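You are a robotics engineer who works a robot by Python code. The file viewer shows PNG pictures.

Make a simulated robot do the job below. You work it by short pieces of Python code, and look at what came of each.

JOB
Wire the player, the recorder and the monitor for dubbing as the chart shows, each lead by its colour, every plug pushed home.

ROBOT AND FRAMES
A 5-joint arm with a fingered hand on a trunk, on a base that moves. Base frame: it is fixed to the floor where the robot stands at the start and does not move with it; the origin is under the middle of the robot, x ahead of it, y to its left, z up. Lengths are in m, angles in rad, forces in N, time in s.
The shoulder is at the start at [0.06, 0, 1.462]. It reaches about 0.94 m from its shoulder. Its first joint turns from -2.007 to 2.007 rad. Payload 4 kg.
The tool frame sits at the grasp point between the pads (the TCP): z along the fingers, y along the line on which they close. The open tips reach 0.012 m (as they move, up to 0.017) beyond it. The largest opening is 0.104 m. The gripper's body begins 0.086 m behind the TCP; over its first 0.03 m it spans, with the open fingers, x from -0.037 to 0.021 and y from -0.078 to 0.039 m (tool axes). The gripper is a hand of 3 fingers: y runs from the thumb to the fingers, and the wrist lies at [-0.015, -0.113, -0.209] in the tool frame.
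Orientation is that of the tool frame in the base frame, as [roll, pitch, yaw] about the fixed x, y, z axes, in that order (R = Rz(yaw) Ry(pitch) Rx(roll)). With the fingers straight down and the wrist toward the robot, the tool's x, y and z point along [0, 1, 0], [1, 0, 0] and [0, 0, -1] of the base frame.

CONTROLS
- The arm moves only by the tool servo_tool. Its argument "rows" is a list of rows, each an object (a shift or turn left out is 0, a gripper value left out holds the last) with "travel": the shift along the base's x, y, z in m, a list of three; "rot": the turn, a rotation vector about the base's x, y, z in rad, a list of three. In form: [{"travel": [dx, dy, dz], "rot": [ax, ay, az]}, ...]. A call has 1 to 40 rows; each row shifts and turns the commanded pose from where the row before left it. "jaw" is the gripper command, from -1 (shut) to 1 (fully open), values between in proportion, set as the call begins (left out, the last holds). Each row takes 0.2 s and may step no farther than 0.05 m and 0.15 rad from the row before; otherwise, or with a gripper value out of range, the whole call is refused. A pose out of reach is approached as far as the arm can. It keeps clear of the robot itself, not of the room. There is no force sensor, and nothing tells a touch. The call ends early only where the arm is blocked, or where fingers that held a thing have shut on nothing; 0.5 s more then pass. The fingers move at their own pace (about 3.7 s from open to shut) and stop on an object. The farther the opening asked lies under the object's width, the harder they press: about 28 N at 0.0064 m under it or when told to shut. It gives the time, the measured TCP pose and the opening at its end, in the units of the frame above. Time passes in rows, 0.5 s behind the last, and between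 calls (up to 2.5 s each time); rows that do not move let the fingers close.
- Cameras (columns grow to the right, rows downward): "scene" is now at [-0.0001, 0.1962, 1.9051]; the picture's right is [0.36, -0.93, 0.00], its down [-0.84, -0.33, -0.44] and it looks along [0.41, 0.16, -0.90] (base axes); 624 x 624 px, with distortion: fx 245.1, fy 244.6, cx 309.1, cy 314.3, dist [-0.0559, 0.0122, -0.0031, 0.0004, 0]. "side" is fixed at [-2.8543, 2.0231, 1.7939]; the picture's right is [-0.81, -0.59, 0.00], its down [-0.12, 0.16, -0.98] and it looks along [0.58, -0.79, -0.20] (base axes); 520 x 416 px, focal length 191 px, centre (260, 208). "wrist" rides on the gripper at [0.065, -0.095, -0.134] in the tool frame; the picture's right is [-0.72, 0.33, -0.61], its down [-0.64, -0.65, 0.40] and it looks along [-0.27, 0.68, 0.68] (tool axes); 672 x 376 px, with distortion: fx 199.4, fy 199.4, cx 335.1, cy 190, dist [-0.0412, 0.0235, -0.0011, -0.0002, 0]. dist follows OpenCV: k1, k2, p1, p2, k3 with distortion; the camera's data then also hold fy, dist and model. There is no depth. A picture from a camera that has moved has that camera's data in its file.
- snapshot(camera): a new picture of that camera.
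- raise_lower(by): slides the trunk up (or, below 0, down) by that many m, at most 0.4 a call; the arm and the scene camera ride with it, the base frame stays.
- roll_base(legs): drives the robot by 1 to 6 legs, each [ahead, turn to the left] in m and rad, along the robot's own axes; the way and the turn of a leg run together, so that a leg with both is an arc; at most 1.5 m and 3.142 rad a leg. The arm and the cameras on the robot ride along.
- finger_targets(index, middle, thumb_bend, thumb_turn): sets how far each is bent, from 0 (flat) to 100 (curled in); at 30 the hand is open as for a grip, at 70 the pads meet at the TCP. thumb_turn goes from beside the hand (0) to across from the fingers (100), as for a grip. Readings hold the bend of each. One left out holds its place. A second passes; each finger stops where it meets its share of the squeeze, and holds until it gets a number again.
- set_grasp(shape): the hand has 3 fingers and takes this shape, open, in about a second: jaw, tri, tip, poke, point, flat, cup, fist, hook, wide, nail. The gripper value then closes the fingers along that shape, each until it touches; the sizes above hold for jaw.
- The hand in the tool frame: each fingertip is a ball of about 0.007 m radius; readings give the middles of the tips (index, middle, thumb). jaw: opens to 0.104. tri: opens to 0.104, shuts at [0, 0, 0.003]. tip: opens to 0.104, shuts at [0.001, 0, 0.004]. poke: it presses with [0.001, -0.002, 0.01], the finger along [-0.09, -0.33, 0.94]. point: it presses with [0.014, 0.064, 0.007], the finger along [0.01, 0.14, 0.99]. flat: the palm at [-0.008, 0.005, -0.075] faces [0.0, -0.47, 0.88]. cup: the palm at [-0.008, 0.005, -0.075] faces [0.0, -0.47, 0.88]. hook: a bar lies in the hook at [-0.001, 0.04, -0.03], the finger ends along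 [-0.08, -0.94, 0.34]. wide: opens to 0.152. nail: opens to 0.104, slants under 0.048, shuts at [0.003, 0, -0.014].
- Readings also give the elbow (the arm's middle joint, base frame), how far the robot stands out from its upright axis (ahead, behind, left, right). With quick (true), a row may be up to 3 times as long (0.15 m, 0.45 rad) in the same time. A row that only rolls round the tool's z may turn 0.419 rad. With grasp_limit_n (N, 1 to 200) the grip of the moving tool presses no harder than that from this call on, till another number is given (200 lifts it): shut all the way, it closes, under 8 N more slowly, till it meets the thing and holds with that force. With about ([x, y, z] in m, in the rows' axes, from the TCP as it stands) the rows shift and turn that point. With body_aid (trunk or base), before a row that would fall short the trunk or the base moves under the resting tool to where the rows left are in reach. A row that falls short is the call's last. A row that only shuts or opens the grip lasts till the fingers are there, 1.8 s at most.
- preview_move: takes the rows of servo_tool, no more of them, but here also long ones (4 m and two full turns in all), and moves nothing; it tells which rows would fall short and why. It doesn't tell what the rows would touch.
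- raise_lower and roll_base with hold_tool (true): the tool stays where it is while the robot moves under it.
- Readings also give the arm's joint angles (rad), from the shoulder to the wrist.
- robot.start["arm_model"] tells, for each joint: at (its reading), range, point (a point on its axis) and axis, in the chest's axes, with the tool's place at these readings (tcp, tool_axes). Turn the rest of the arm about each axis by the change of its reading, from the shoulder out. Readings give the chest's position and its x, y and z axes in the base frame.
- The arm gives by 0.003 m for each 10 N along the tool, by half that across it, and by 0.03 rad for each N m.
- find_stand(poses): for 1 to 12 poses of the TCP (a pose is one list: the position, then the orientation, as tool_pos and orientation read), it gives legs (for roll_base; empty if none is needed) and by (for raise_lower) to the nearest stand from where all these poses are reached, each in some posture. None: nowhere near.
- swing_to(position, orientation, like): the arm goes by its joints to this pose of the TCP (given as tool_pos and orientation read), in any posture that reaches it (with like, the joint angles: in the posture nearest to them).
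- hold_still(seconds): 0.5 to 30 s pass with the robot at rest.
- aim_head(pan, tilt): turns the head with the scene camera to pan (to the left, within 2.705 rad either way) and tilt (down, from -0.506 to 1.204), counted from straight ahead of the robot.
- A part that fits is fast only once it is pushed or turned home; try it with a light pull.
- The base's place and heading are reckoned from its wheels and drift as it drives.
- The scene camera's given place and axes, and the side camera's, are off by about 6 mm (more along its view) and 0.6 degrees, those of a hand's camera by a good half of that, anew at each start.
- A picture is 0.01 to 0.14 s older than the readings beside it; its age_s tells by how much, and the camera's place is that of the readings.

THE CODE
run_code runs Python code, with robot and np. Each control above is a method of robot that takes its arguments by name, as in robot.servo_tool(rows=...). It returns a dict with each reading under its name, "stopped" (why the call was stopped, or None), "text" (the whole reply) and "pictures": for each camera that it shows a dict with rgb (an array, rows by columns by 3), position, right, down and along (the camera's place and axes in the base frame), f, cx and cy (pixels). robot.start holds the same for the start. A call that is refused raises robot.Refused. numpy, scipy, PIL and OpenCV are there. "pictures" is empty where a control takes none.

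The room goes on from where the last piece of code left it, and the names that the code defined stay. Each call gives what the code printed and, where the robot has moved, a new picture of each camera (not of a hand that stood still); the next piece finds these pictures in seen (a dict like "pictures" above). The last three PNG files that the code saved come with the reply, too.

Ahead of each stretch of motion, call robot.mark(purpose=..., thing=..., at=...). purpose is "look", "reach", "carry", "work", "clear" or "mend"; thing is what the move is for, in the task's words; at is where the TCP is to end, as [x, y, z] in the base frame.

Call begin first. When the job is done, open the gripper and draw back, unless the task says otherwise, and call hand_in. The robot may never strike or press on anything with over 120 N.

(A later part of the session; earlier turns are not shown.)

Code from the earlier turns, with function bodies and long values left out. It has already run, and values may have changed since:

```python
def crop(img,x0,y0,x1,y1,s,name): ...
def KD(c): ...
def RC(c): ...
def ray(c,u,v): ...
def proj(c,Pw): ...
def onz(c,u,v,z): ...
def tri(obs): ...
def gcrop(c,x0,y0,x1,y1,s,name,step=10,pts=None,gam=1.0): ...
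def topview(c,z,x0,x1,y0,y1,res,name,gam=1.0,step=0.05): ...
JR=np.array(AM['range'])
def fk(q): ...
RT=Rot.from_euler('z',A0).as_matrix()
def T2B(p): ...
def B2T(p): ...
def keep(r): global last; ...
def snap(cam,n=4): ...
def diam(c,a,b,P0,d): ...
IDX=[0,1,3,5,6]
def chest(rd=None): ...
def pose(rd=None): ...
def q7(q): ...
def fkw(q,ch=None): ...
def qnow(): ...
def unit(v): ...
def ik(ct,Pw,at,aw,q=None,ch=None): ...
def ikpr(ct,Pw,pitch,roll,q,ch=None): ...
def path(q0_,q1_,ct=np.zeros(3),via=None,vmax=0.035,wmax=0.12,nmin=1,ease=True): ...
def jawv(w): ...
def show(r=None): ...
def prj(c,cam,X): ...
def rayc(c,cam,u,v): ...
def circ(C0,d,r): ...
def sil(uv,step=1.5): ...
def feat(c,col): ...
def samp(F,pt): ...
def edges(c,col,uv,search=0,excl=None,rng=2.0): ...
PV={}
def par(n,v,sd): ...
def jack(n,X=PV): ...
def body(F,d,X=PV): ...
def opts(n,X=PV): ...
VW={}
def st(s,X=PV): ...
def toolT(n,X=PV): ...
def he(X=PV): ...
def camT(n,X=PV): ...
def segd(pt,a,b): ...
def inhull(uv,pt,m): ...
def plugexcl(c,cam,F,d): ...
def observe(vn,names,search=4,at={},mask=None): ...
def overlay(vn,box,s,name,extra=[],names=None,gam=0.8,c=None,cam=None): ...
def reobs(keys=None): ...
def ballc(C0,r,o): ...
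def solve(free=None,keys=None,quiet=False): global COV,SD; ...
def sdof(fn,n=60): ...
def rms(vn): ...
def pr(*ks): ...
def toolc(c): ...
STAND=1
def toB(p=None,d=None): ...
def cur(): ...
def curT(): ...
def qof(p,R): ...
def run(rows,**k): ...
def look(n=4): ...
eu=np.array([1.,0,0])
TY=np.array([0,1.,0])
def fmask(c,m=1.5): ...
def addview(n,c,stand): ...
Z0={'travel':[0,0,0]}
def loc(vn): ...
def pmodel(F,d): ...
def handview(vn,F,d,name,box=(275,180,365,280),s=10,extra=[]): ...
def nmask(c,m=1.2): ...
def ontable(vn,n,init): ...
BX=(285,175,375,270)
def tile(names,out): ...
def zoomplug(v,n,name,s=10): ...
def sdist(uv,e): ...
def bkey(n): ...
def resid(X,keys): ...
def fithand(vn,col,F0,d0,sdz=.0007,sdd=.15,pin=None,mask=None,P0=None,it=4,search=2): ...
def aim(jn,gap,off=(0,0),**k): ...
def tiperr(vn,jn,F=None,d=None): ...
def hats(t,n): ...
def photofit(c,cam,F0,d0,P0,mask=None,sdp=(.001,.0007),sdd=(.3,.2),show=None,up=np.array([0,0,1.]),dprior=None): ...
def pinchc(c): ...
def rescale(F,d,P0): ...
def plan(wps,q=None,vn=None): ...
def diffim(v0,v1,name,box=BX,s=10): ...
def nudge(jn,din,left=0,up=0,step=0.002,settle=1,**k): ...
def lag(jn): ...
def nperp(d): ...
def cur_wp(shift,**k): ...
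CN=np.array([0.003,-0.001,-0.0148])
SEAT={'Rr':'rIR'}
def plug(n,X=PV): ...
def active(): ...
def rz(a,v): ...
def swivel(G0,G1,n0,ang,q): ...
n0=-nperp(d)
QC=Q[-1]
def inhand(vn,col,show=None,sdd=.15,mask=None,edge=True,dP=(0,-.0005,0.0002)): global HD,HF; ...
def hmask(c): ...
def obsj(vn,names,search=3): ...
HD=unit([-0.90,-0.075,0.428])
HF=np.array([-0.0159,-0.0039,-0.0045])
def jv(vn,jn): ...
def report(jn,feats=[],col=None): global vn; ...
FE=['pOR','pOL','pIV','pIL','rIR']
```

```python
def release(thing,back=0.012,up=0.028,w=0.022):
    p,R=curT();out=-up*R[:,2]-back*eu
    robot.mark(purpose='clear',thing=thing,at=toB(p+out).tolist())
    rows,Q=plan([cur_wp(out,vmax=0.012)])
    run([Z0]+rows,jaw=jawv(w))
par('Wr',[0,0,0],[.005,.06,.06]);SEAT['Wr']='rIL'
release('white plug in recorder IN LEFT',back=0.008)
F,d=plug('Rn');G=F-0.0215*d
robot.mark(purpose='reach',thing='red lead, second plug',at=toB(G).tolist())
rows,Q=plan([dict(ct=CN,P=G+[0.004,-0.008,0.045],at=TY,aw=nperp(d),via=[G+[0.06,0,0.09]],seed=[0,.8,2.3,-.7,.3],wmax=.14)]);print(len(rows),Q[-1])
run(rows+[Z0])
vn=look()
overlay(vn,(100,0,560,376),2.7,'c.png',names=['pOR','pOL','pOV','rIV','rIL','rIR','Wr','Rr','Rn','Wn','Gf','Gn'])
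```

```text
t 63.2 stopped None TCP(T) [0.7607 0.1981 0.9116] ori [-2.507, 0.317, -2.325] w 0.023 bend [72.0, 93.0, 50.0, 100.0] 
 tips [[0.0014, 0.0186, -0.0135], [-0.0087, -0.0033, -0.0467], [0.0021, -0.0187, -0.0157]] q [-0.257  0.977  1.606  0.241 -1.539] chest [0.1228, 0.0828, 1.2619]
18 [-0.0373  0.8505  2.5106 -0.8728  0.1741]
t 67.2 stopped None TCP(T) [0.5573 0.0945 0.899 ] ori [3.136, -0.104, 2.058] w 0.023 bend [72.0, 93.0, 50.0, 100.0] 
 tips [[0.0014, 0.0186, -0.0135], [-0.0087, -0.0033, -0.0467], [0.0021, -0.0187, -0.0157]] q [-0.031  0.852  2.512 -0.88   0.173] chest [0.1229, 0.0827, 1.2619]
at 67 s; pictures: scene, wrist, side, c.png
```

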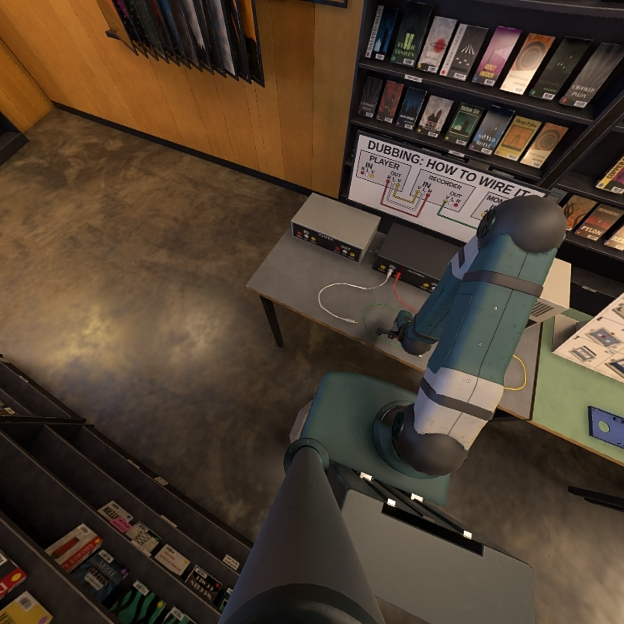

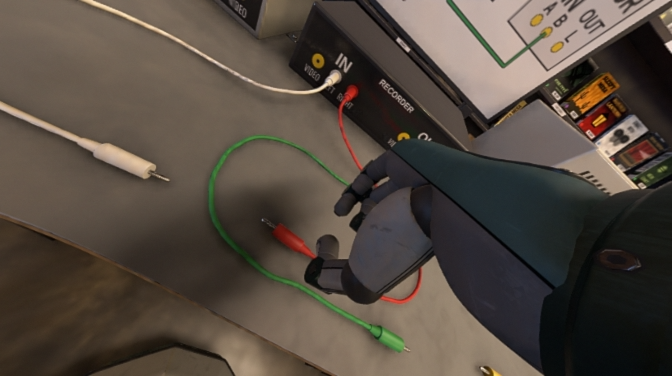

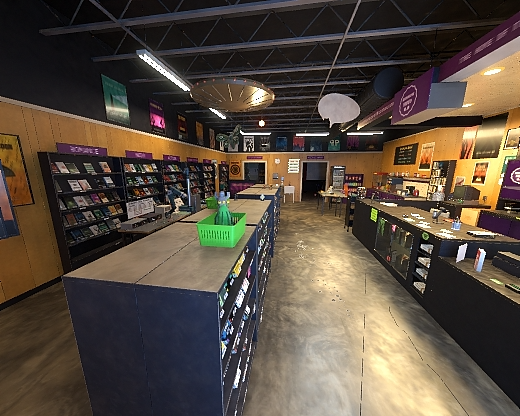

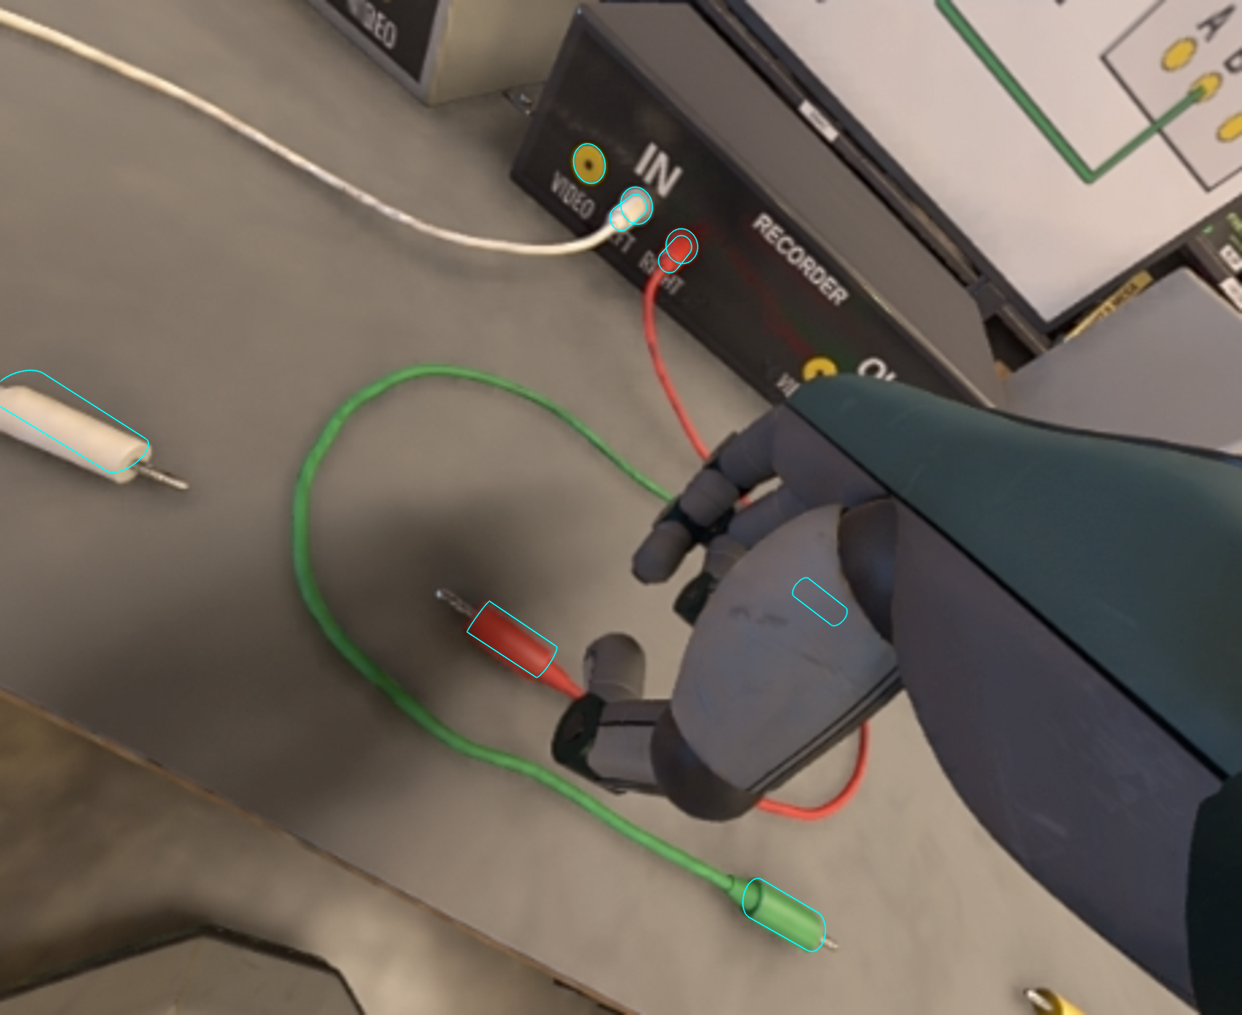

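```python
obsj(vn,['rIV','rIL','rIR','rOV'],2);observe(vn,['Gn'],2);loc(vn)
def remeasure(vn,n,init,search=3,mask=None):
    par(n,init,[.01,.01,.4])
    for i in range(4):
        observe(vn,[n],search*(i==0),mask=mask or hmask(VW[vn]));solve([n],[(vn,n)],quiet=True)
    pr(n)
remeasure(vn,'Rn2',PV['Rn']);remeasure(vn,'Wn2',PV['Wn']+[-.001,0,.1]);rms(vn)
def pinch(n,sign,s=0.0225,force=3):
    global QC,G,n0,vn,HF,HD
    F,d=plug(n);G=F-s*d;G[2]=PV['zt'][0]+0.0055;n0=sign*nperp(d)
    rows,Q=plan([dict(ct=CN,P=G,at=TY,aw=n0,vmax=0.012,via=[G+[0,0,.03]])],vn=vn);QC=Q[-1]
    run(rows)
    run([Z0],jaw=-1,grasp_limit_n=force)
    vn=look();p,R=toolT(vn);print('pinch error',p+R@CN-G)
    HF,HD=R.T@(F-p),R.T@d;HF,HD=fithand(vn,n[0].lower(),HF,HD,sdd=.03);handview(vn,HF,HD,'a.png',BX,8)
pinch('Rn2',1)
```

```text
rIV:0.10(27) rIL:0.13(15) rIR:0.46(14) rOV:0.05(14) Gn:0.23(46)
corr [ 0.0003  0.0001  0.0006 -0.0009 -0.0001  0.0014]
Rn2 [0.5508 0.1278 1.5214] [0.0003 0.0003 0.0164]
Wn2 [ 0.532   0.2258 -1.3979] [0.0002 0.0002 0.0109]
rIV:0.10(27) rIL:0.13(15) rIR:0.46(14) rOV:0.05(14) Gn:0.23(46) Rn2:0.15(48) Wn2:0.10(51)
t 68.5 stopped None TCP(T) [0.5468 0.106  0.8528] ori [-3.136, -0.17, 2.0] w 0.0234 bend [72.0, 93.0, 50.0, 100.0] 
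 tips [[0.0014, 0.0186, -0.0135], [-0.0087, -0.0033, -0.0467], [0.0023, -0.0194, -0.0159]] q [-0.061  1.033  2.445 -0.998  0.279] chest [0.1226, 0.0823, 1.262]
t 70.0 stopped None TCP(T) [0.547  0.1061 0.8531] ori [-3.138, -0.17, 2.001] w 0.007 bend [75.0, 95.0, 50.0, 100.0] 
 tips [[0.003, 0.0095, -0.0135], [-0.0091, -0.0035, -0.0511], [0.0032, -0.0138, -0.0151]] q [-0.061  1.033  2.447 -1.     0.279] chest [0.1226, 0.0825, 1.2619]
pinch error [-0.0031  0.0023  0.0013]
in hand F [ 0.0247 -0.0024 -0.0097] d [ 0.9855 -0.0134  0.1693] tip [ 0.0375 -0.0026 -0.0075] grip s 0.0219 off [-0.0006  0.0001] sd [0.0002 0.0004 0.0006 0.0205 0.0279 0.0816] n 40 10 rms 0.39
at 70 s; pictures: scene, wrist, side, a.png
```

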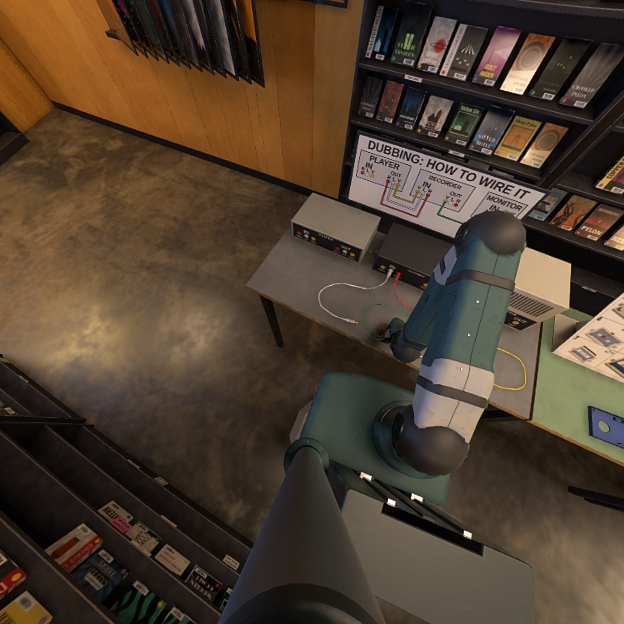

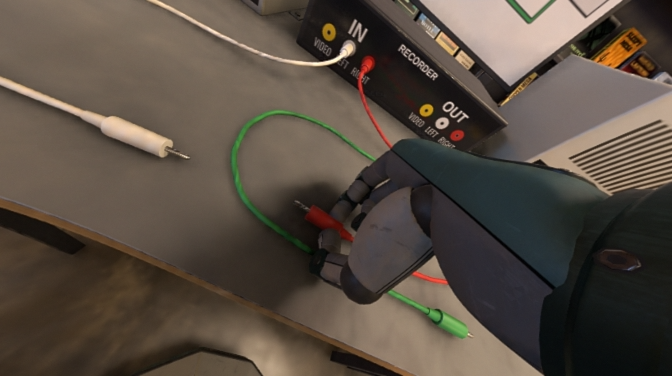

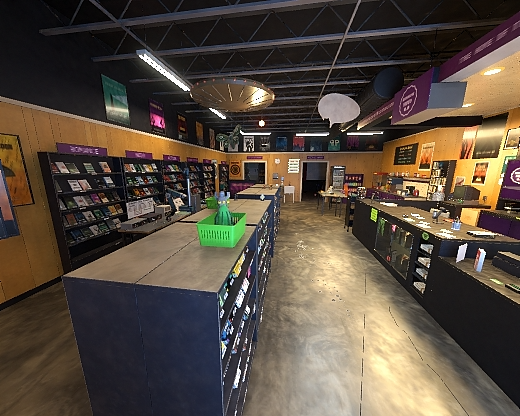

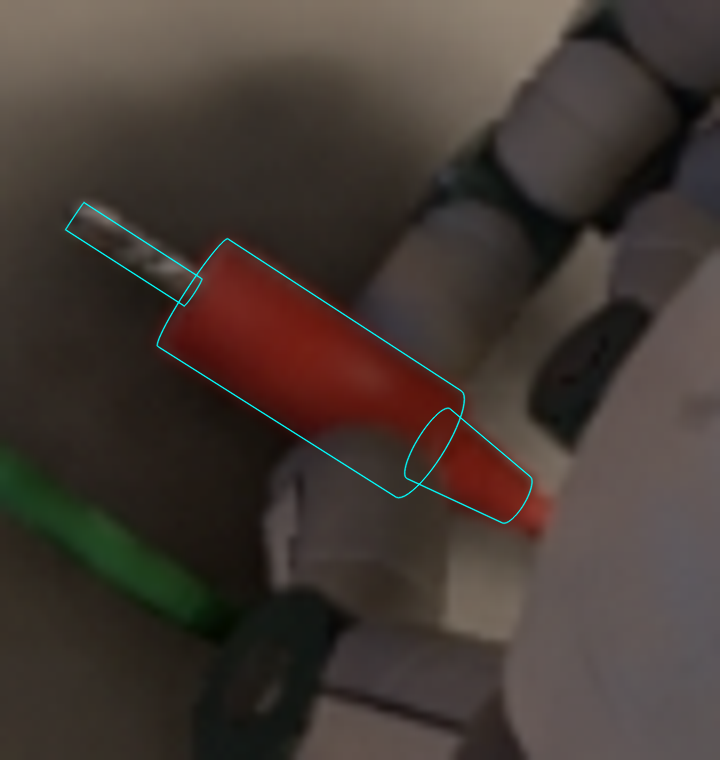

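```python
def plan(wps,q=None,vn=None):
    if q is None:
        if vn: p,R=toolT(vn);t,M=st(STAND);q=qof(M.T@(p-t),M.T@R)
        else: q=qof(*cur())
    rows=[];Q=[q]
    for w in wps:
        w=dict(w);c_=np.asarray(w.pop('ct'),float);seed=np.array(w.pop('seed',q),float)
        if 'pr' in w: q1,e=ikpr(c_,toB(w.pop('P')),*w.pop('pr'),seed)
        else: q1,e=ik(c_,toB(w.pop('P')),w.pop('at'),toB(d=w.pop('aw')),q=seed)
        assert e<2e-4,('ik',e,q1)
        if 'via' in w: w['via']=[toB(a) for a in w['via']]
        r_,qs=path(q,q1,c_,**w);rows+=r_;Q+=list(qs[1:]);q=q1
    Q=np.array(Q);assert (Q>JR[IDX,0]).all() and (Q<JR[IDX,1]).all(),('limit',Q.min(0),Q.max(0))
    return rows,Q
J,nj=jack('pOR')
robot.mark(purpose='carry',thing='red lead, plug for player OUT RIGHT',at=toB(J-0.022*nj).tolist())
G1=G+[0.018,0.0,0]
rows,Q=swivel(G,G1,n0,np.radians(-22),QC);print(len(rows),Q[-1],RT.T@fkw(Q[-1])[1]);QC=Q[-1]
rows2,Q2=plan([dict(ct=CN,P=[0.61,-0.04,1.13],pr=(2.65,1.2),via=[G1+[0.01,0,0.10]],vmax=0.03)],q=QC);print(len(rows2),Q2[-1])
run(rows)
run([Z0]+rows2+[Z0],jaw=-1,grasp_limit_n=16)
vn=look();HD=unit([.92,-.1,.35]);HF=CN+.022*HD;inhand(vn,'r');handview(vn,HF,HD,'b.png',BX,8)
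gcrop(VW[vn]['S'],290,220,490,380,5,'c.png',step=20,gam=.8)
```

```text
4 [-0.0284  1.1486  2.4117 -1.2164  0.7449] [[ 0.3672  0.9076  0.2038]
 [ 0.7936 -0.4199  0.4403]
 [ 0.4852 -0.     -0.8744]]
Traceback (most recent call last):
  File "code51", line 20, in <module>
    rows2,Q2=plan([dict(ct=CN,P=[0.61,-0.04,1.13],pr=(2.65,1.2),via=[G1+[0.01,0,0.10]],vmax=0.03)],q=QC);print(len(rows2),Q2[-1])
             ~~~~^^^^^^^^^^^^^^^^^^^^^^^^^^^^^^^^^^^^^^^^^^^^^^^^^^^^^^^^^^^^^^^^^^^^^^^^^^^^^^^^^^^^^^^
  File "code51", line 14, in plan
    Q=np.array(Q);assert (Q>JR[IDX,0]).all() and (Q<JR[IDX,1]).all(),('limit',Q.min(0),Q.max(0))
                         ^^^^^^^^^^^^^^^^^^^^^^^^^^^^^^^^^^^^^^^^^^^
AssertionError: ('limit', array([-0.0284,  0.0875,  2.4117, -1.2164,  0.7449]), array([0.3432, 1.1486, 2.5893, 0.0999, 1.2   ]))
at 70 s; pictures: none, as the robot has not moved
```

```python
rows2,Q2=plan([dict(ct=CN,P=[0.645,-0.05,1.12],pr=(2.85,1.25),via=[G1+[0.025,-0.02,0.10]],vmax=0.03)],q=QC);print(len(rows2),Q2[-1],Q2.max(0))
run(rows)
run([Z0]+rows2+[Z0],jaw=-1,grasp_limit_n=16)
vn=look();HD=unit([.92,-.1,.35]);HF=CN+.022*HD;inhand(vn,'r');handview(vn,HF,HD,'b.png',BX,8)
gcrop(VW[vn]['S'],290,220,490,380,5,'c.png',step=20,gam=.8)
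```

```text
14 [0.346  0.2432 2.2146 0.3921 1.25  ] [0.346  1.1486 2.501  0.3921 1.25  ]
t 71.3 stopped None TCP(T) [0.5669 0.1089 0.8544] ori [-3.134, -0.505, 1.617] w 0.0067 bend [75.0, 97.0, 50.0, 100.0] 
 tips [[0.003, 0.0092, -0.0143], [-0.0095, -0.0034, -0.0528], [0.0032, -0.0138, -0.0151]] q [-0.031  1.145  2.424 -1.22   0.749] chest [0.1222, 0.0823, 1.262]
t 74.8 stopped None TCP(T) [ 0.6441 -0.0402  1.1071] ori [-2.586, -0.273, 0.575] w 0.0045 bend [75.0, 100.0, 50.0, 100.0] 
 tips [[0.0045, 0.0084, -0.013], [-0.0085, -0.0016, -0.0591], [0.0021, -0.0135, -0.0152]] q [0.34  0.237 2.218 0.398 1.258] chest [0.1242, 0.0833, 1.2614]
in hand F [ 0.0235 -0.0032 -0.0072] d [ 0.962  -0.0408  0.2701] tip [ 0.036  -0.0038 -0.0037] grip s 0.0209 off [ 0. -0.] sd [0.0002 0.0004 0.0006 0.0354 0.0567 0.082 ] n 39 10 rms 0.26
photo F [ 0.0233 -0.0024 -0.0066] d [ 0.9561 -0.0058  0.2929] tip [ 0.0357 -0.0025 -0.0028] s 0.0208 off [0.0001 0.0002] blur [ 0.6276  1.1434 -0.1616] sd [0.     0.0001 0.0001 0.0008 0.0007] rms 0.51
=> F [ 0.0233 -0.0027 -0.0068] d [ 0.9583 -0.0175  0.2854] tip [ 0.0358 -0.0029 -0.0031]
at 75 s; pictures: scene, wrist, side, b.png, c.png
```

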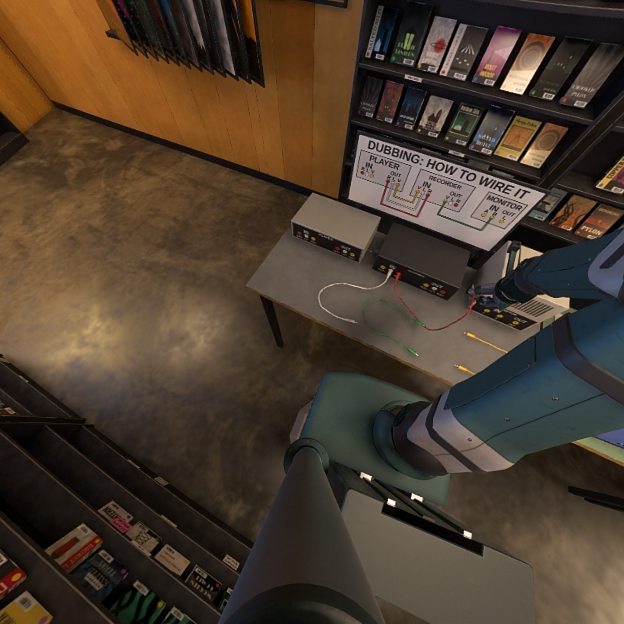

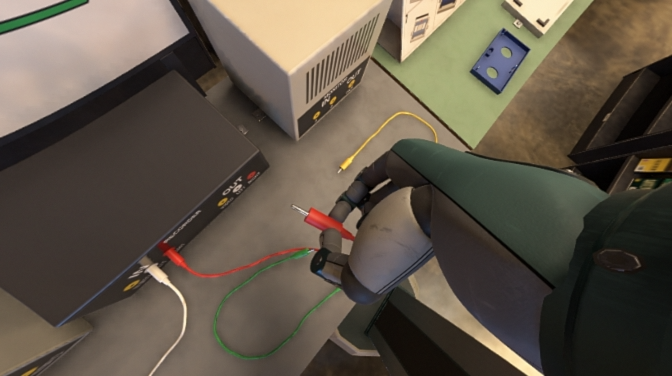

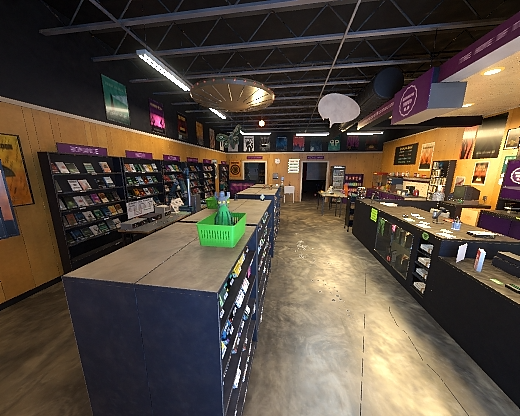

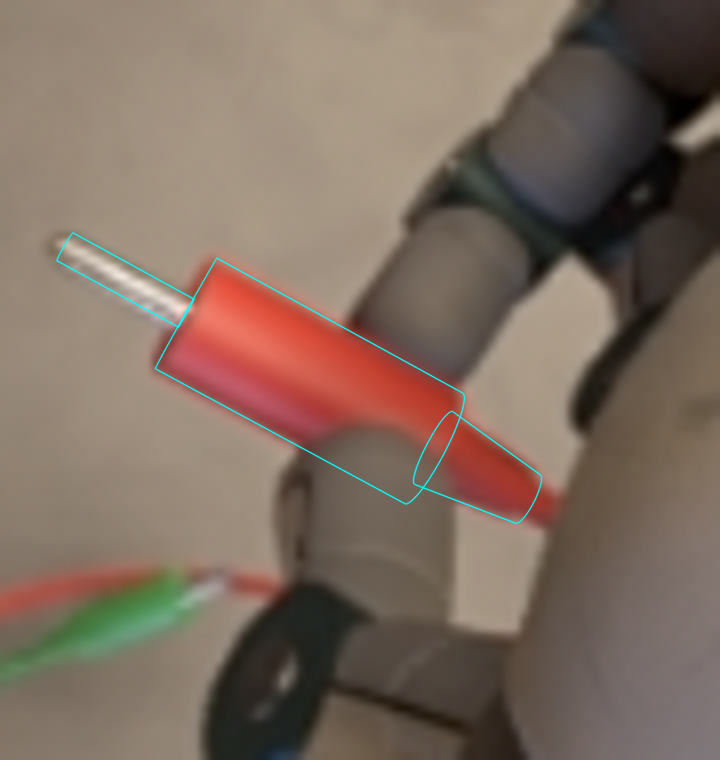

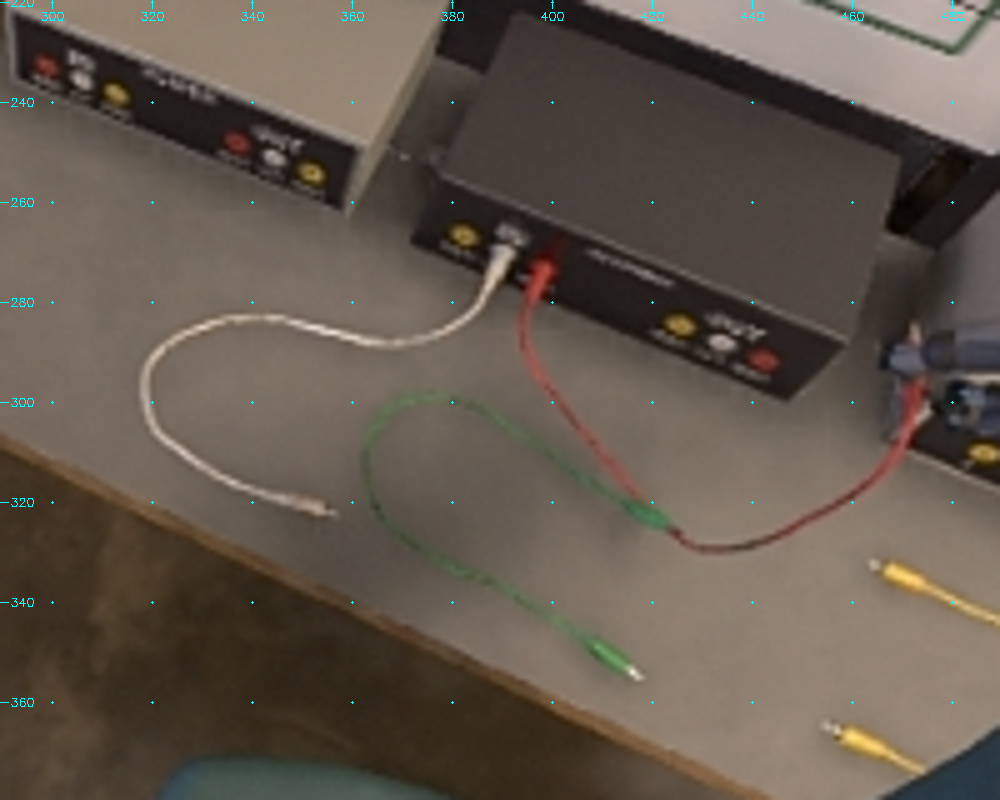

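```python
rows,Q=plan([dict(ct=CN,P=[0.725,-0.03,1.19],pr=(2.85,1.45),via=[[0.70,-0.055,1.14]],vmax=0.025)])
run(rows+[Z0])
vn=look();
gcrop(VW[vn],150,170,400,376,5,'b.png',step=20,gam=.8)
gcrop(VW[vn]['S'],320,200,520,380,5,'c.png',step=20,gam=.8)
```

```text
t 77.3 stopped None TCP(T) [ 0.7251 -0.0229  1.1778] ori [-2.533, -0.287, 0.45] w 0.0044 bend [75.0, 100.0, 50.0, 100.0] 
 tips [[0.0045, 0.0084, -0.013], [-0.0085, -0.0016, -0.0591], [0.0021, -0.0135, -0.0152]] q [0.271 0.284 1.909 0.66  1.447] chest [0.1242, 0.0835, 1.2614]
at 77 s; pictures: scene, wrist, side, b.png, c.png
```

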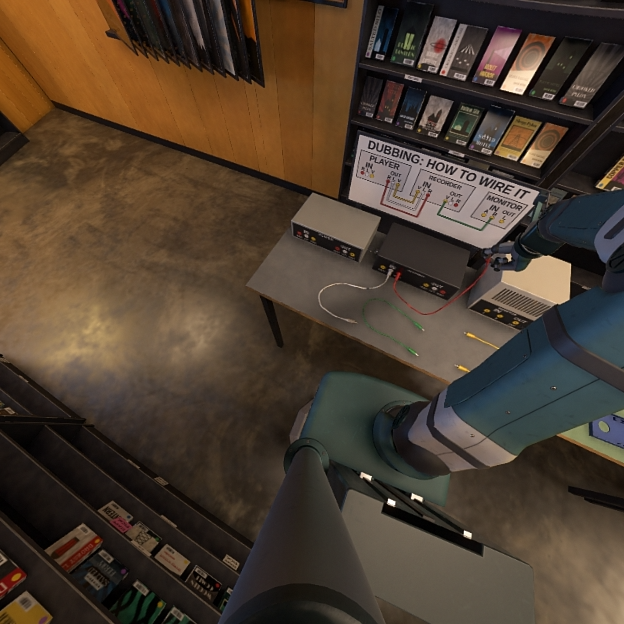

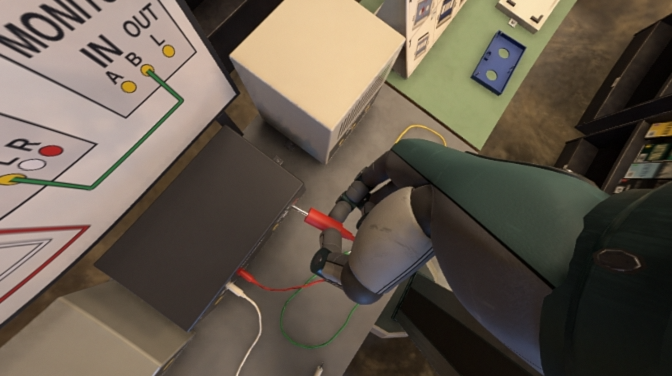

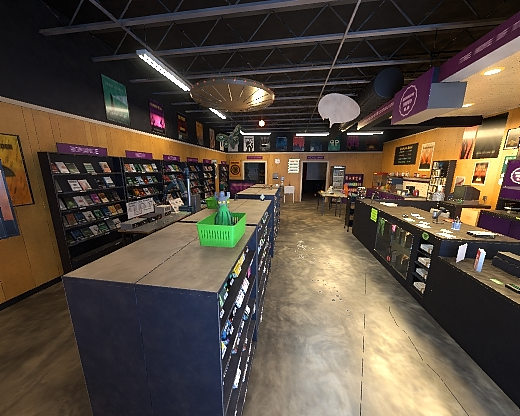

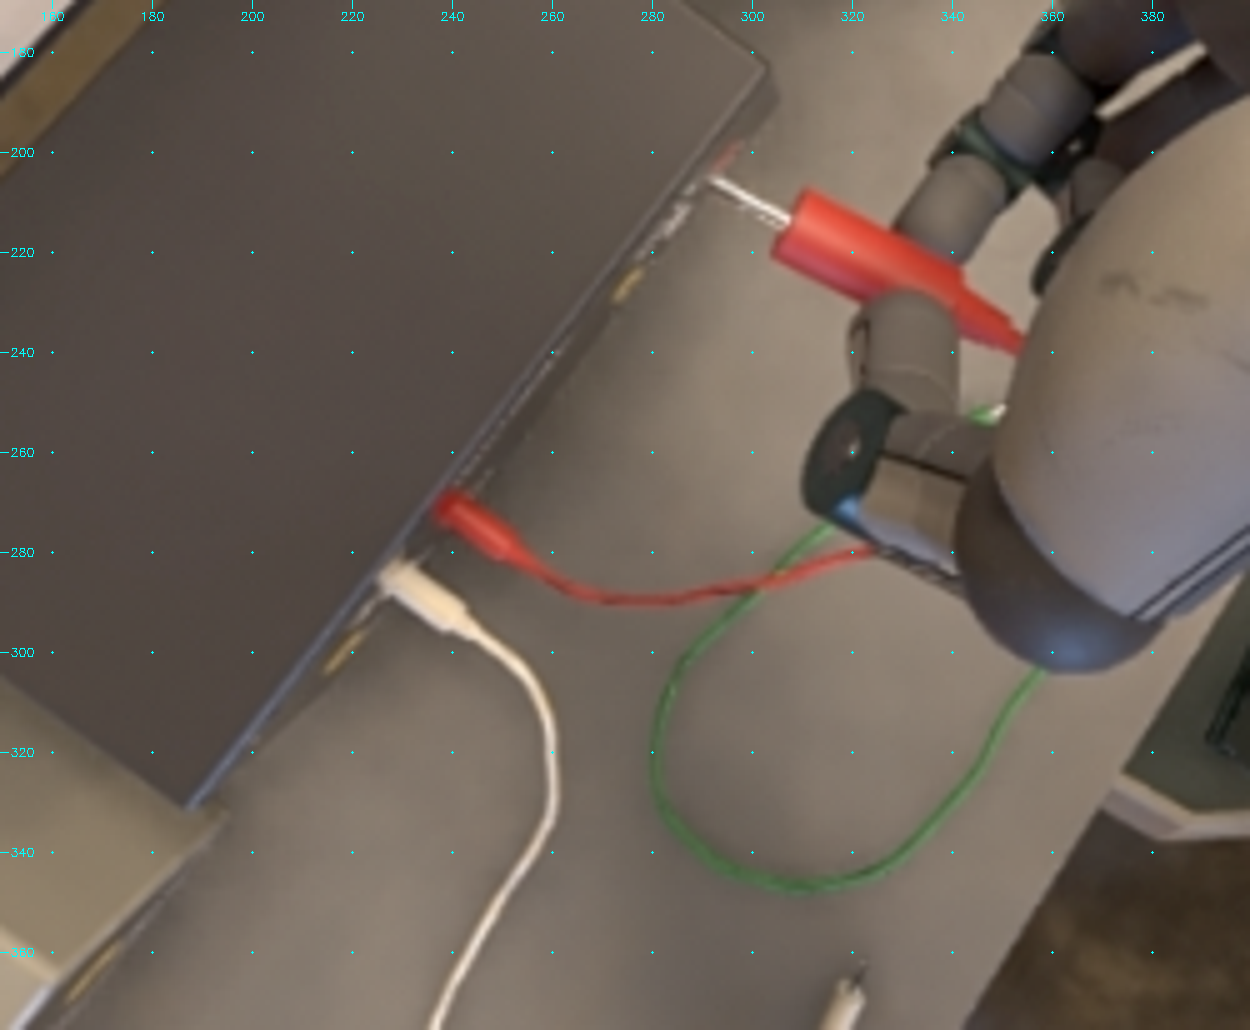

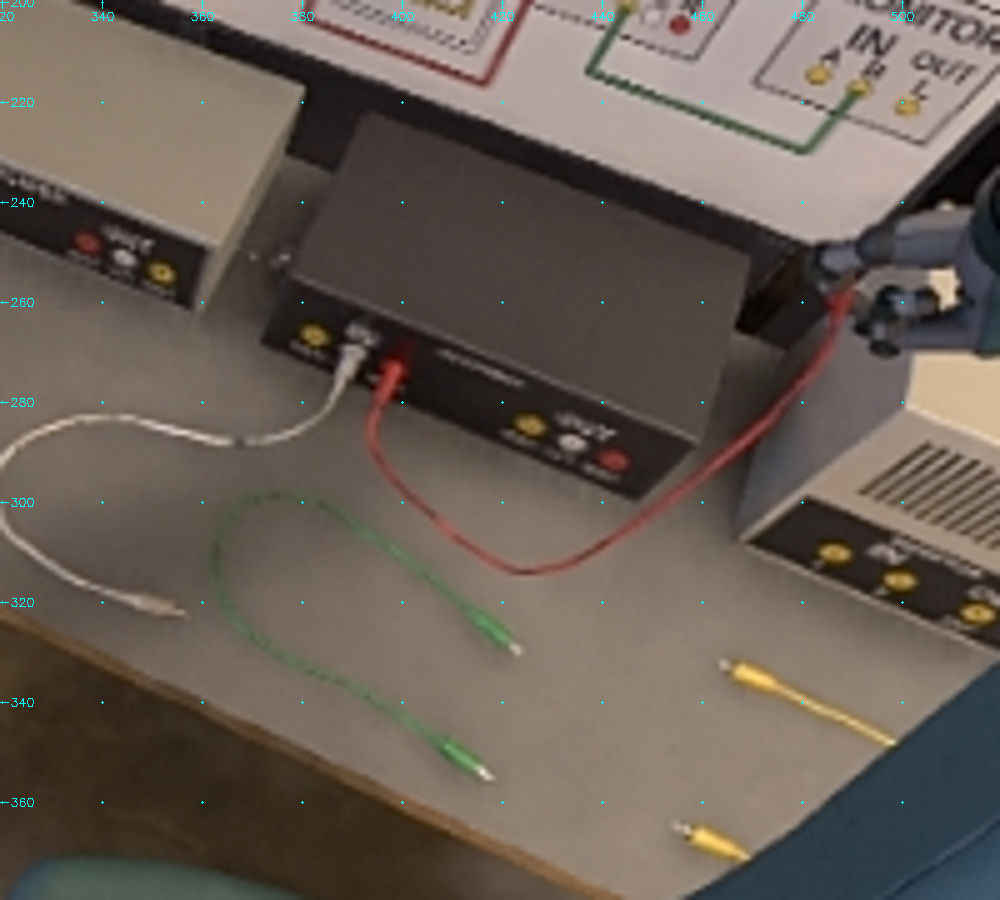

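```python
rows,Q=plan([aim('pOR',0.035,via=[[0.74,0.25,1.33],[0.71,0.50,1.10]],seed=[-.5,1.2,1.2,.6,2.3],vmax=0.045)]);print(len(rows),Q[-1],Q.min(0));print(RT.T@fkw(Q[-1])[1])
run(rows+[Z0,Z0])
vn=look();inhand(vn,'r',show='a.png');tiperr(vn,'pOR')
handview(vn,HF,HD,'b.png',BX,8)
overlay(vn,(100,0,560,376),2.7,'c.png',names=['pOR','pOL','pOV','rIV','pIV','Wr','Rr','Wn2'])
```

```text
19 [-0.5425  1.1239  1.4007  0.3423  2.4206] [-0.5603  0.2046  1.4007  0.3423  1.4441]
[[ 0.961  -0.009   0.2764]
 [-0.2109 -0.6704  0.7114]
 [ 0.1789 -0.742  -0.6461]]
t 81.6 stopped None TCP(T) [0.7244 0.4333 0.8879] ori [-2.285, -0.18, 0.264] w 0.004 bend [75.0, 100.0, 50.0, 100.0] 
 tips [[0.0037, 0.0074, -0.0124], [-0.0085, -0.0016, -0.0591], [0.0032, -0.0127, -0.0148]] q [-0.543  1.138  1.381  0.346  2.423] chest [0.124, 0.0835, 1.2614]
in hand F [ 0.0236 -0.0038 -0.0073] d [ 0.9665 -0.0605  0.2495] tip [ 0.0361 -0.0046 -0.004 ] grip s 0.0208 off [-0.     -0.0001] sd [0.0002 0.0004 0.0006 0.0385 0.0585 0.0889] n 38 10 rms 0.33
photo F [ 0.022  -0.0014 -0.0043] d [0.9203 0.0638 0.386 ] tip [ 0.034  -0.0006  0.0007] s 0.0202 off [-0.0002  0.0002] blur [ 0.8986  1.1803 -0.0918] sd [0.0001 0.0001 0.0001 0.0021 0.0034] rms 0.39
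=> F [ 0.0225 -0.0022 -0.0053] d [0.9395 0.0225 0.3419] tip [ 0.0348 -0.0019 -0.0009]
pin end from jack (in,left,up) mm [-34.1   3.9  -6.3] axis (left,up) deg [ 1.  -3.9]
at 82 s; pictures: scene, wrist, side, a.png, b.png, c.png
```

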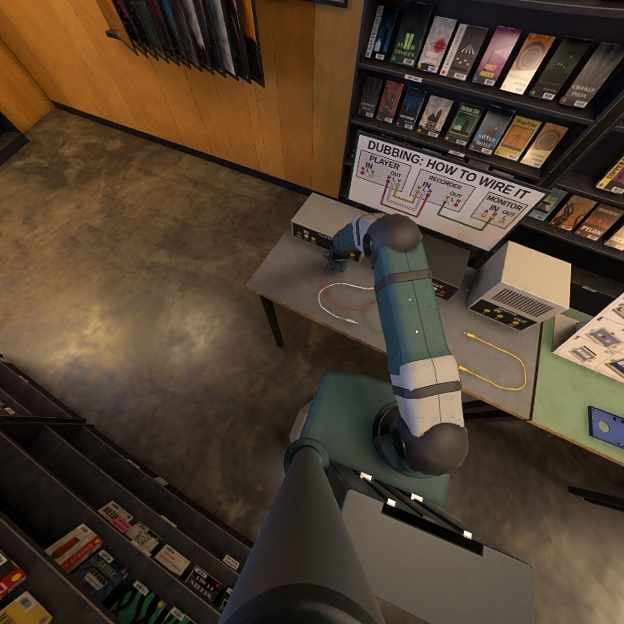

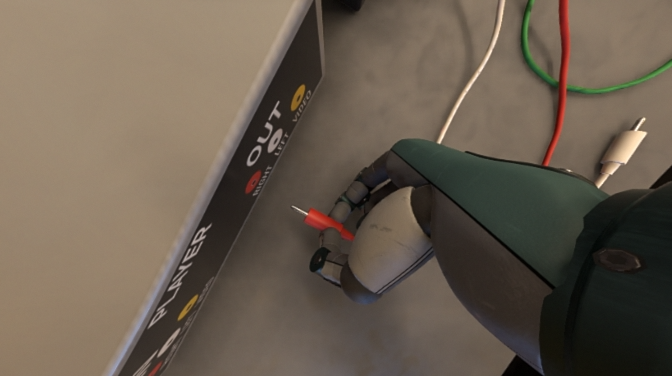

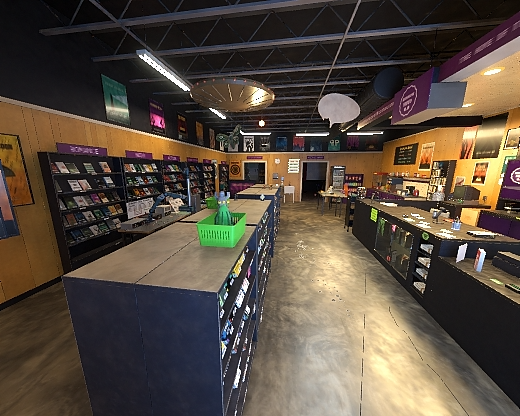

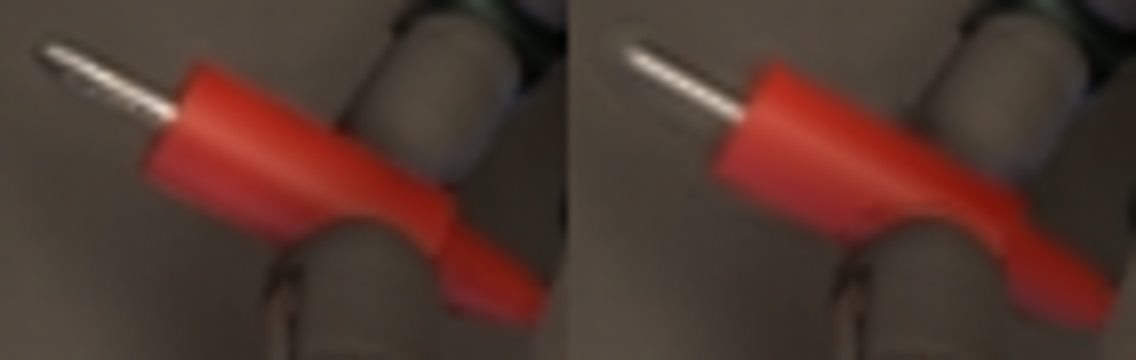

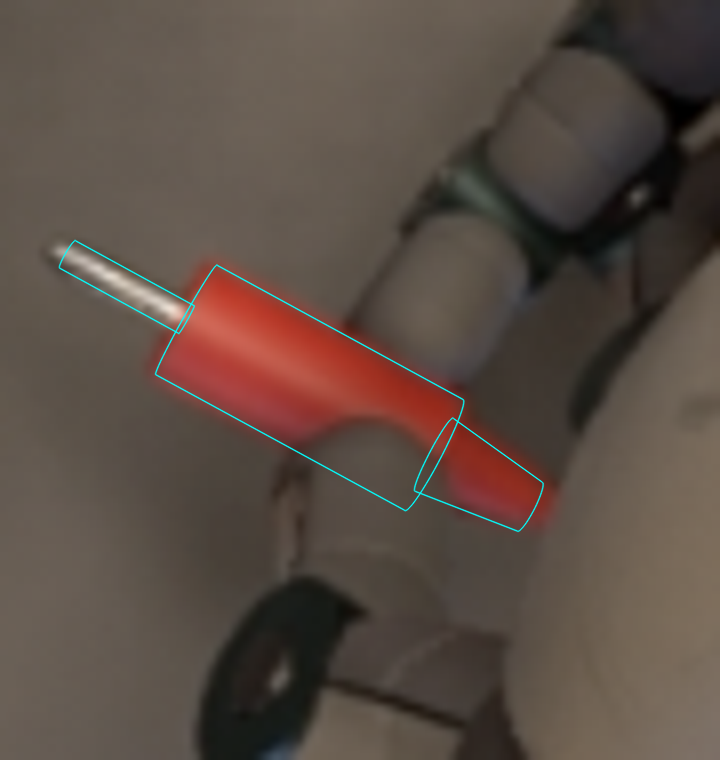

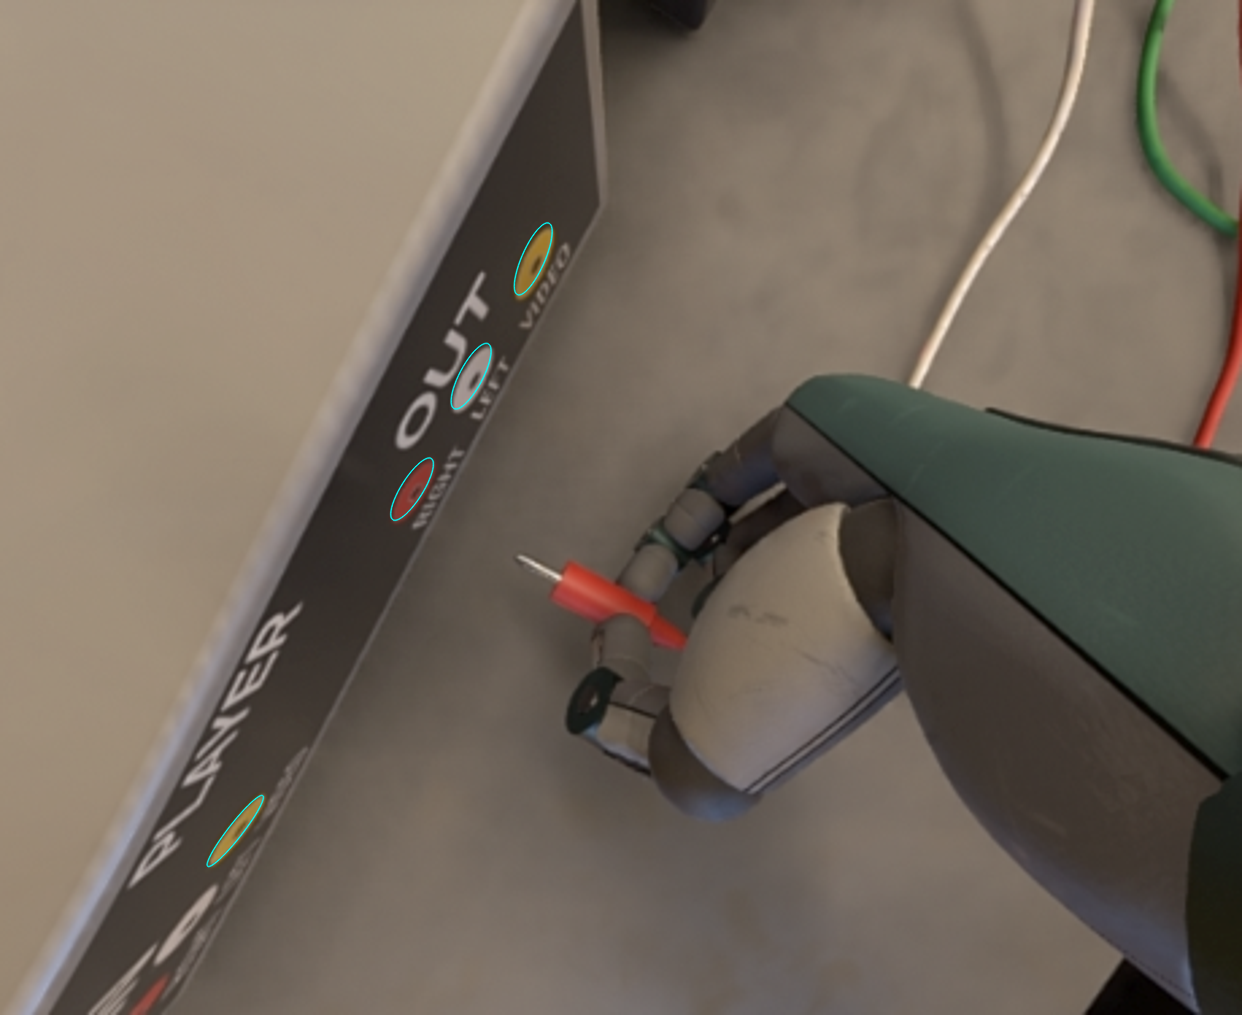

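```python
vn=look(12);obsj(vn,['pOR','pOL','pOV','pIV'],2);loc(vn)
c=VW[vn];P0=pinchc(c)+[0,-.0005,.0002]
w=unit(P0-he()[0]);dm=unit([0.9583,-0.0175,0.2854]);w=unit(w-(w@dm)*dm)
for a in (-.2,-.1,-.03,.05,.15):
    d=unit(dm+a*w);F,d=photofit(c,he(),P0+.0208*d,d,P0,nmask(c),sdp=(.00012,.00012))
Y=c['fl']@[.299,.587,.114]
for nm,im in (('a.png',c['rgb']),('b.png',np.clip((Y-35)*2.8,0,255))):
    crop(im,285,197,360,250,16,nm)
```

```text
pOR:0.15(39) pOL:0.07(39) pOV:0.09(42) pIV:0.10(45)
corr [ 0.0005 -0.0008  0.001  -0.0009  0.0003  0.0018]
photo F [ 0.0235 -0.0035 -0.0074] d [ 0.9707 -0.0489  0.2351] tip [ 0.0361 -0.0041 -0.0043] s 0.0206 off [0.     0.0001] blur [ 0.7871  1.1555 -0.1788] sd [0.0001 0.0001 0.0001 0.0024 0.004 ] rms 0.40
photo F [ 0.0231 -0.0027 -0.0061] d [ 0.9557 -0.0079  0.2942] tip [ 0.0355 -0.0028 -0.0023] s 0.0206 off [0.     0.0001] blur [ 0.8245  1.1519 -0.1231] sd [0.0001 0.0001 0.0001 0.0012 0.0016] rms 0.39
photo F [ 0.0227 -0.0022 -0.0054] d [0.9436 0.0195 0.3304] tip [ 0.035  -0.0019 -0.0011] s 0.0205 off [-0.      0.0002] blur [ 0.8278  1.1612 -0.1132] sd [0.0001 0.0001 0.0001 0.0027 0.0044] rms 0.39
photo F [ 0.0225 -0.0019 -0.005 ] d [0.9363 0.0314 0.3498] tip [ 0.0347 -0.0015 -0.0005] s 0.0204 off [0.     0.0002] blur [ 0.8592  1.1702 -0.104 ] sd [0.0001 0.0001 0.0001 0.0042 0.0061] rms 0.40
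photo F [ 0.0228 -0.0026 -0.0061] d [ 0.954  -0.0055  0.2998] tip [ 0.0352 -0.0027 -0.0022] s 0.0204 off [0.0001 0.0001] blur [ 0.8268  1.1705 -0.111 ] sd [0.0001 0.0001 0.0001 0.0045 0.0067] rms 0.40
at 82 s; pictures: a.png, b.png
```

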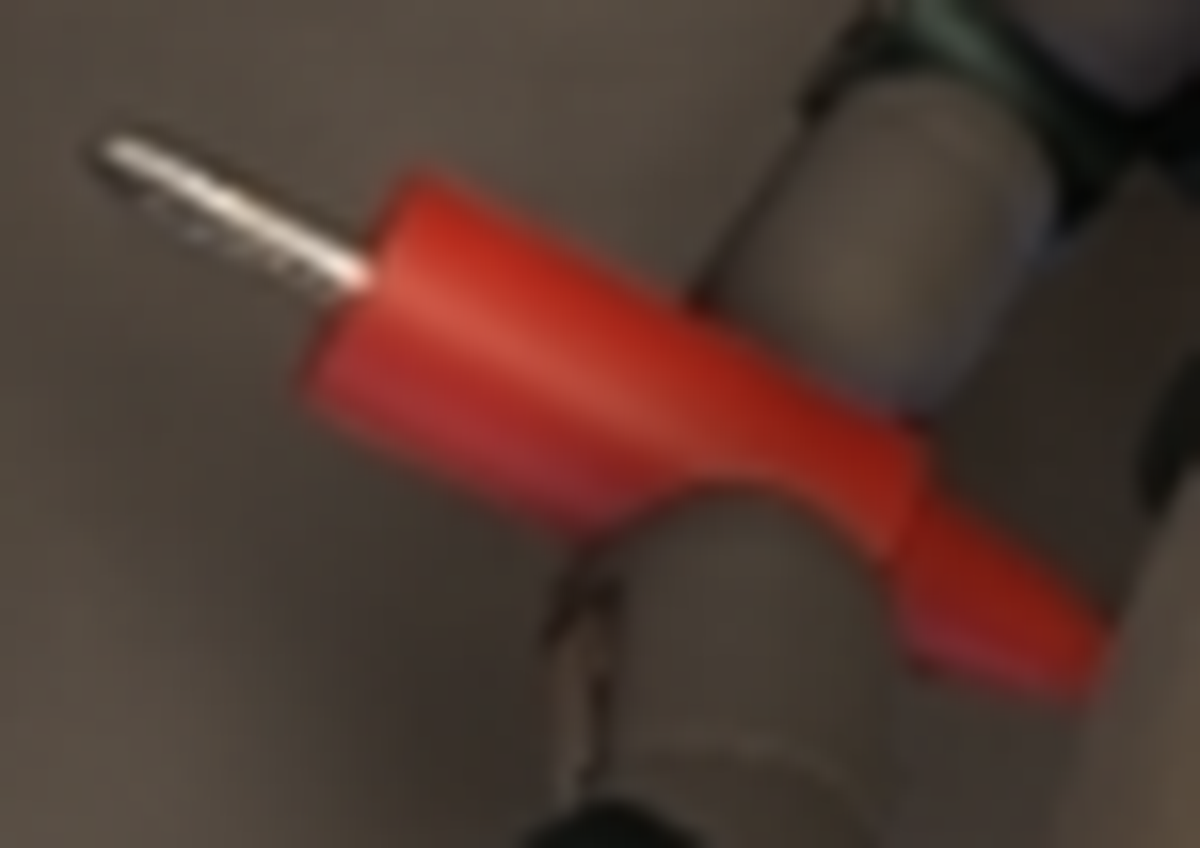

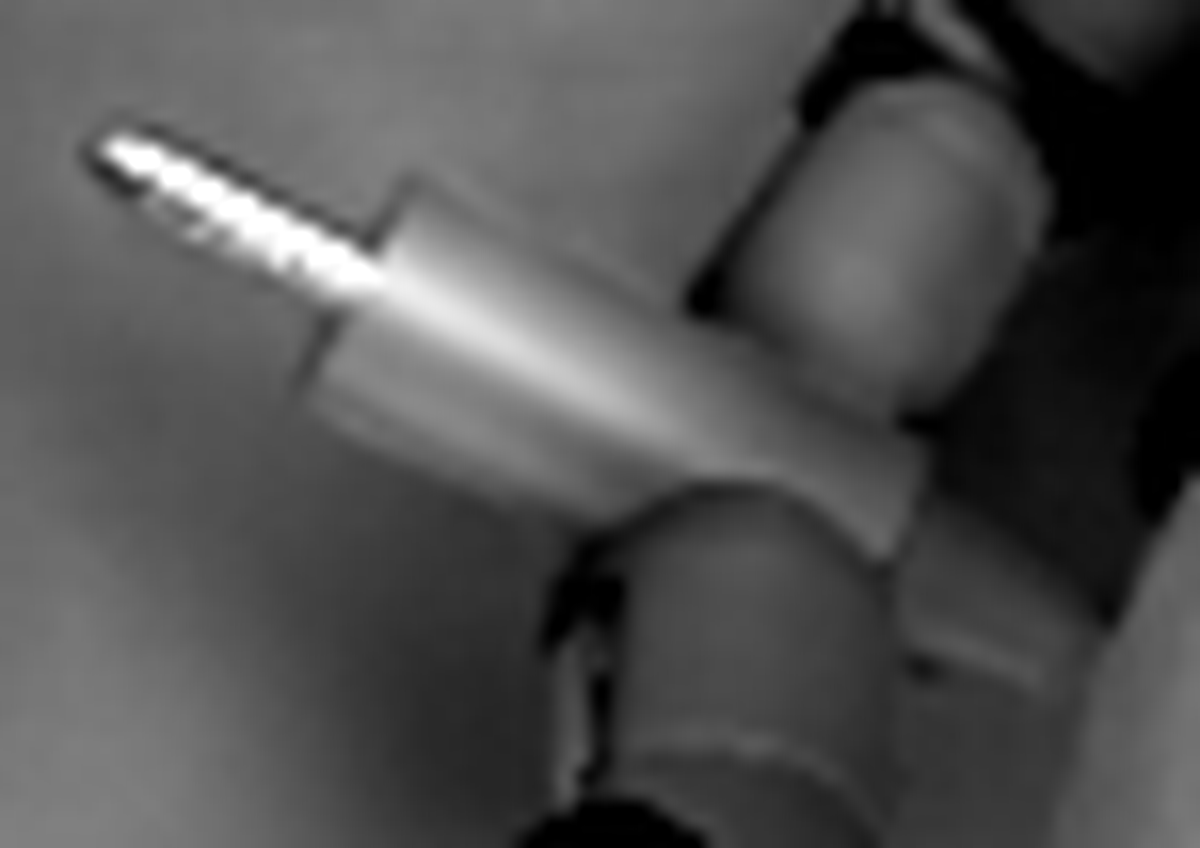

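```python
HD=unit([0.969,-0.053,0.243]);HF=np.array([0.0235,-0.0036,-0.0073]);tiperr(vn,'pOR')
rows,Q=plan([aim('pOR',0.004,vmax=0.01)],vn=vn)
run(rows+[Z0,Z0])
v0=vn;vn=look();tiperr(vn,'pOR');tiperr(vn,'pOR',*fithand(vn,'r',HF,HD,sdd=.03));print('head',B2T(VW[vn]['S']['position']));lag('pOR')
handview(vn,HF,HD,'b.png',(260,150,380,270),8,extra=jv(vn,'pOR')+jv(vn,'pOL'))
overlay(vn,(200,0,672,376),2.7,'c.png',names=['pOR','pOL','pOV','rIV','pIV','Wr','Rr','Wn2'])
```

```text
pin end from jack (in,left,up) mm [-33.1   2.1  -1.2] axis (left,up) deg [-0.4  3.3]
t 82.7 stopped None TCP(T) [0.7521 0.431  0.8899] ori [-2.348, -0.137, 0.277] w 0.004 bend [75.0, 100.0, 50.0, 100.0] 
 tips [[0.0037, 0.0074, -0.0124], [-0.0085, -0.0016, -0.0591], [0.0032, -0.0127, -0.0148]] q [-0.511  1.206  1.189  0.546  2.389] chest [0.124, 0.0834, 1.2614]
pin end from jack (in,left,up) mm [-4.7 -0.7 -0.3] axis (left,up) deg [-0.4  0. ]
in hand F [ 0.0236 -0.0041 -0.0077] d [ 0.9678 -0.0704  0.2415] tip [ 0.0362 -0.005  -0.0045] grip s 0.0209 off [-0.0006  0.0001] sd [0.0002 0.0004 0.0006 0.0184 0.0269 0.0828] n 38 10 rms 0.33
pin end from jack (in,left,up) mm [-4.6 -0.5  0.5] axis (left,up) deg [0.3 0.8]
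head [0.1255 0.2116 1.7052]
aim minus measured (in,left,up) mm [-0.7  0.7  2.3]
at 83 s; pictures: scene, wrist, side, b.png, c.png
```

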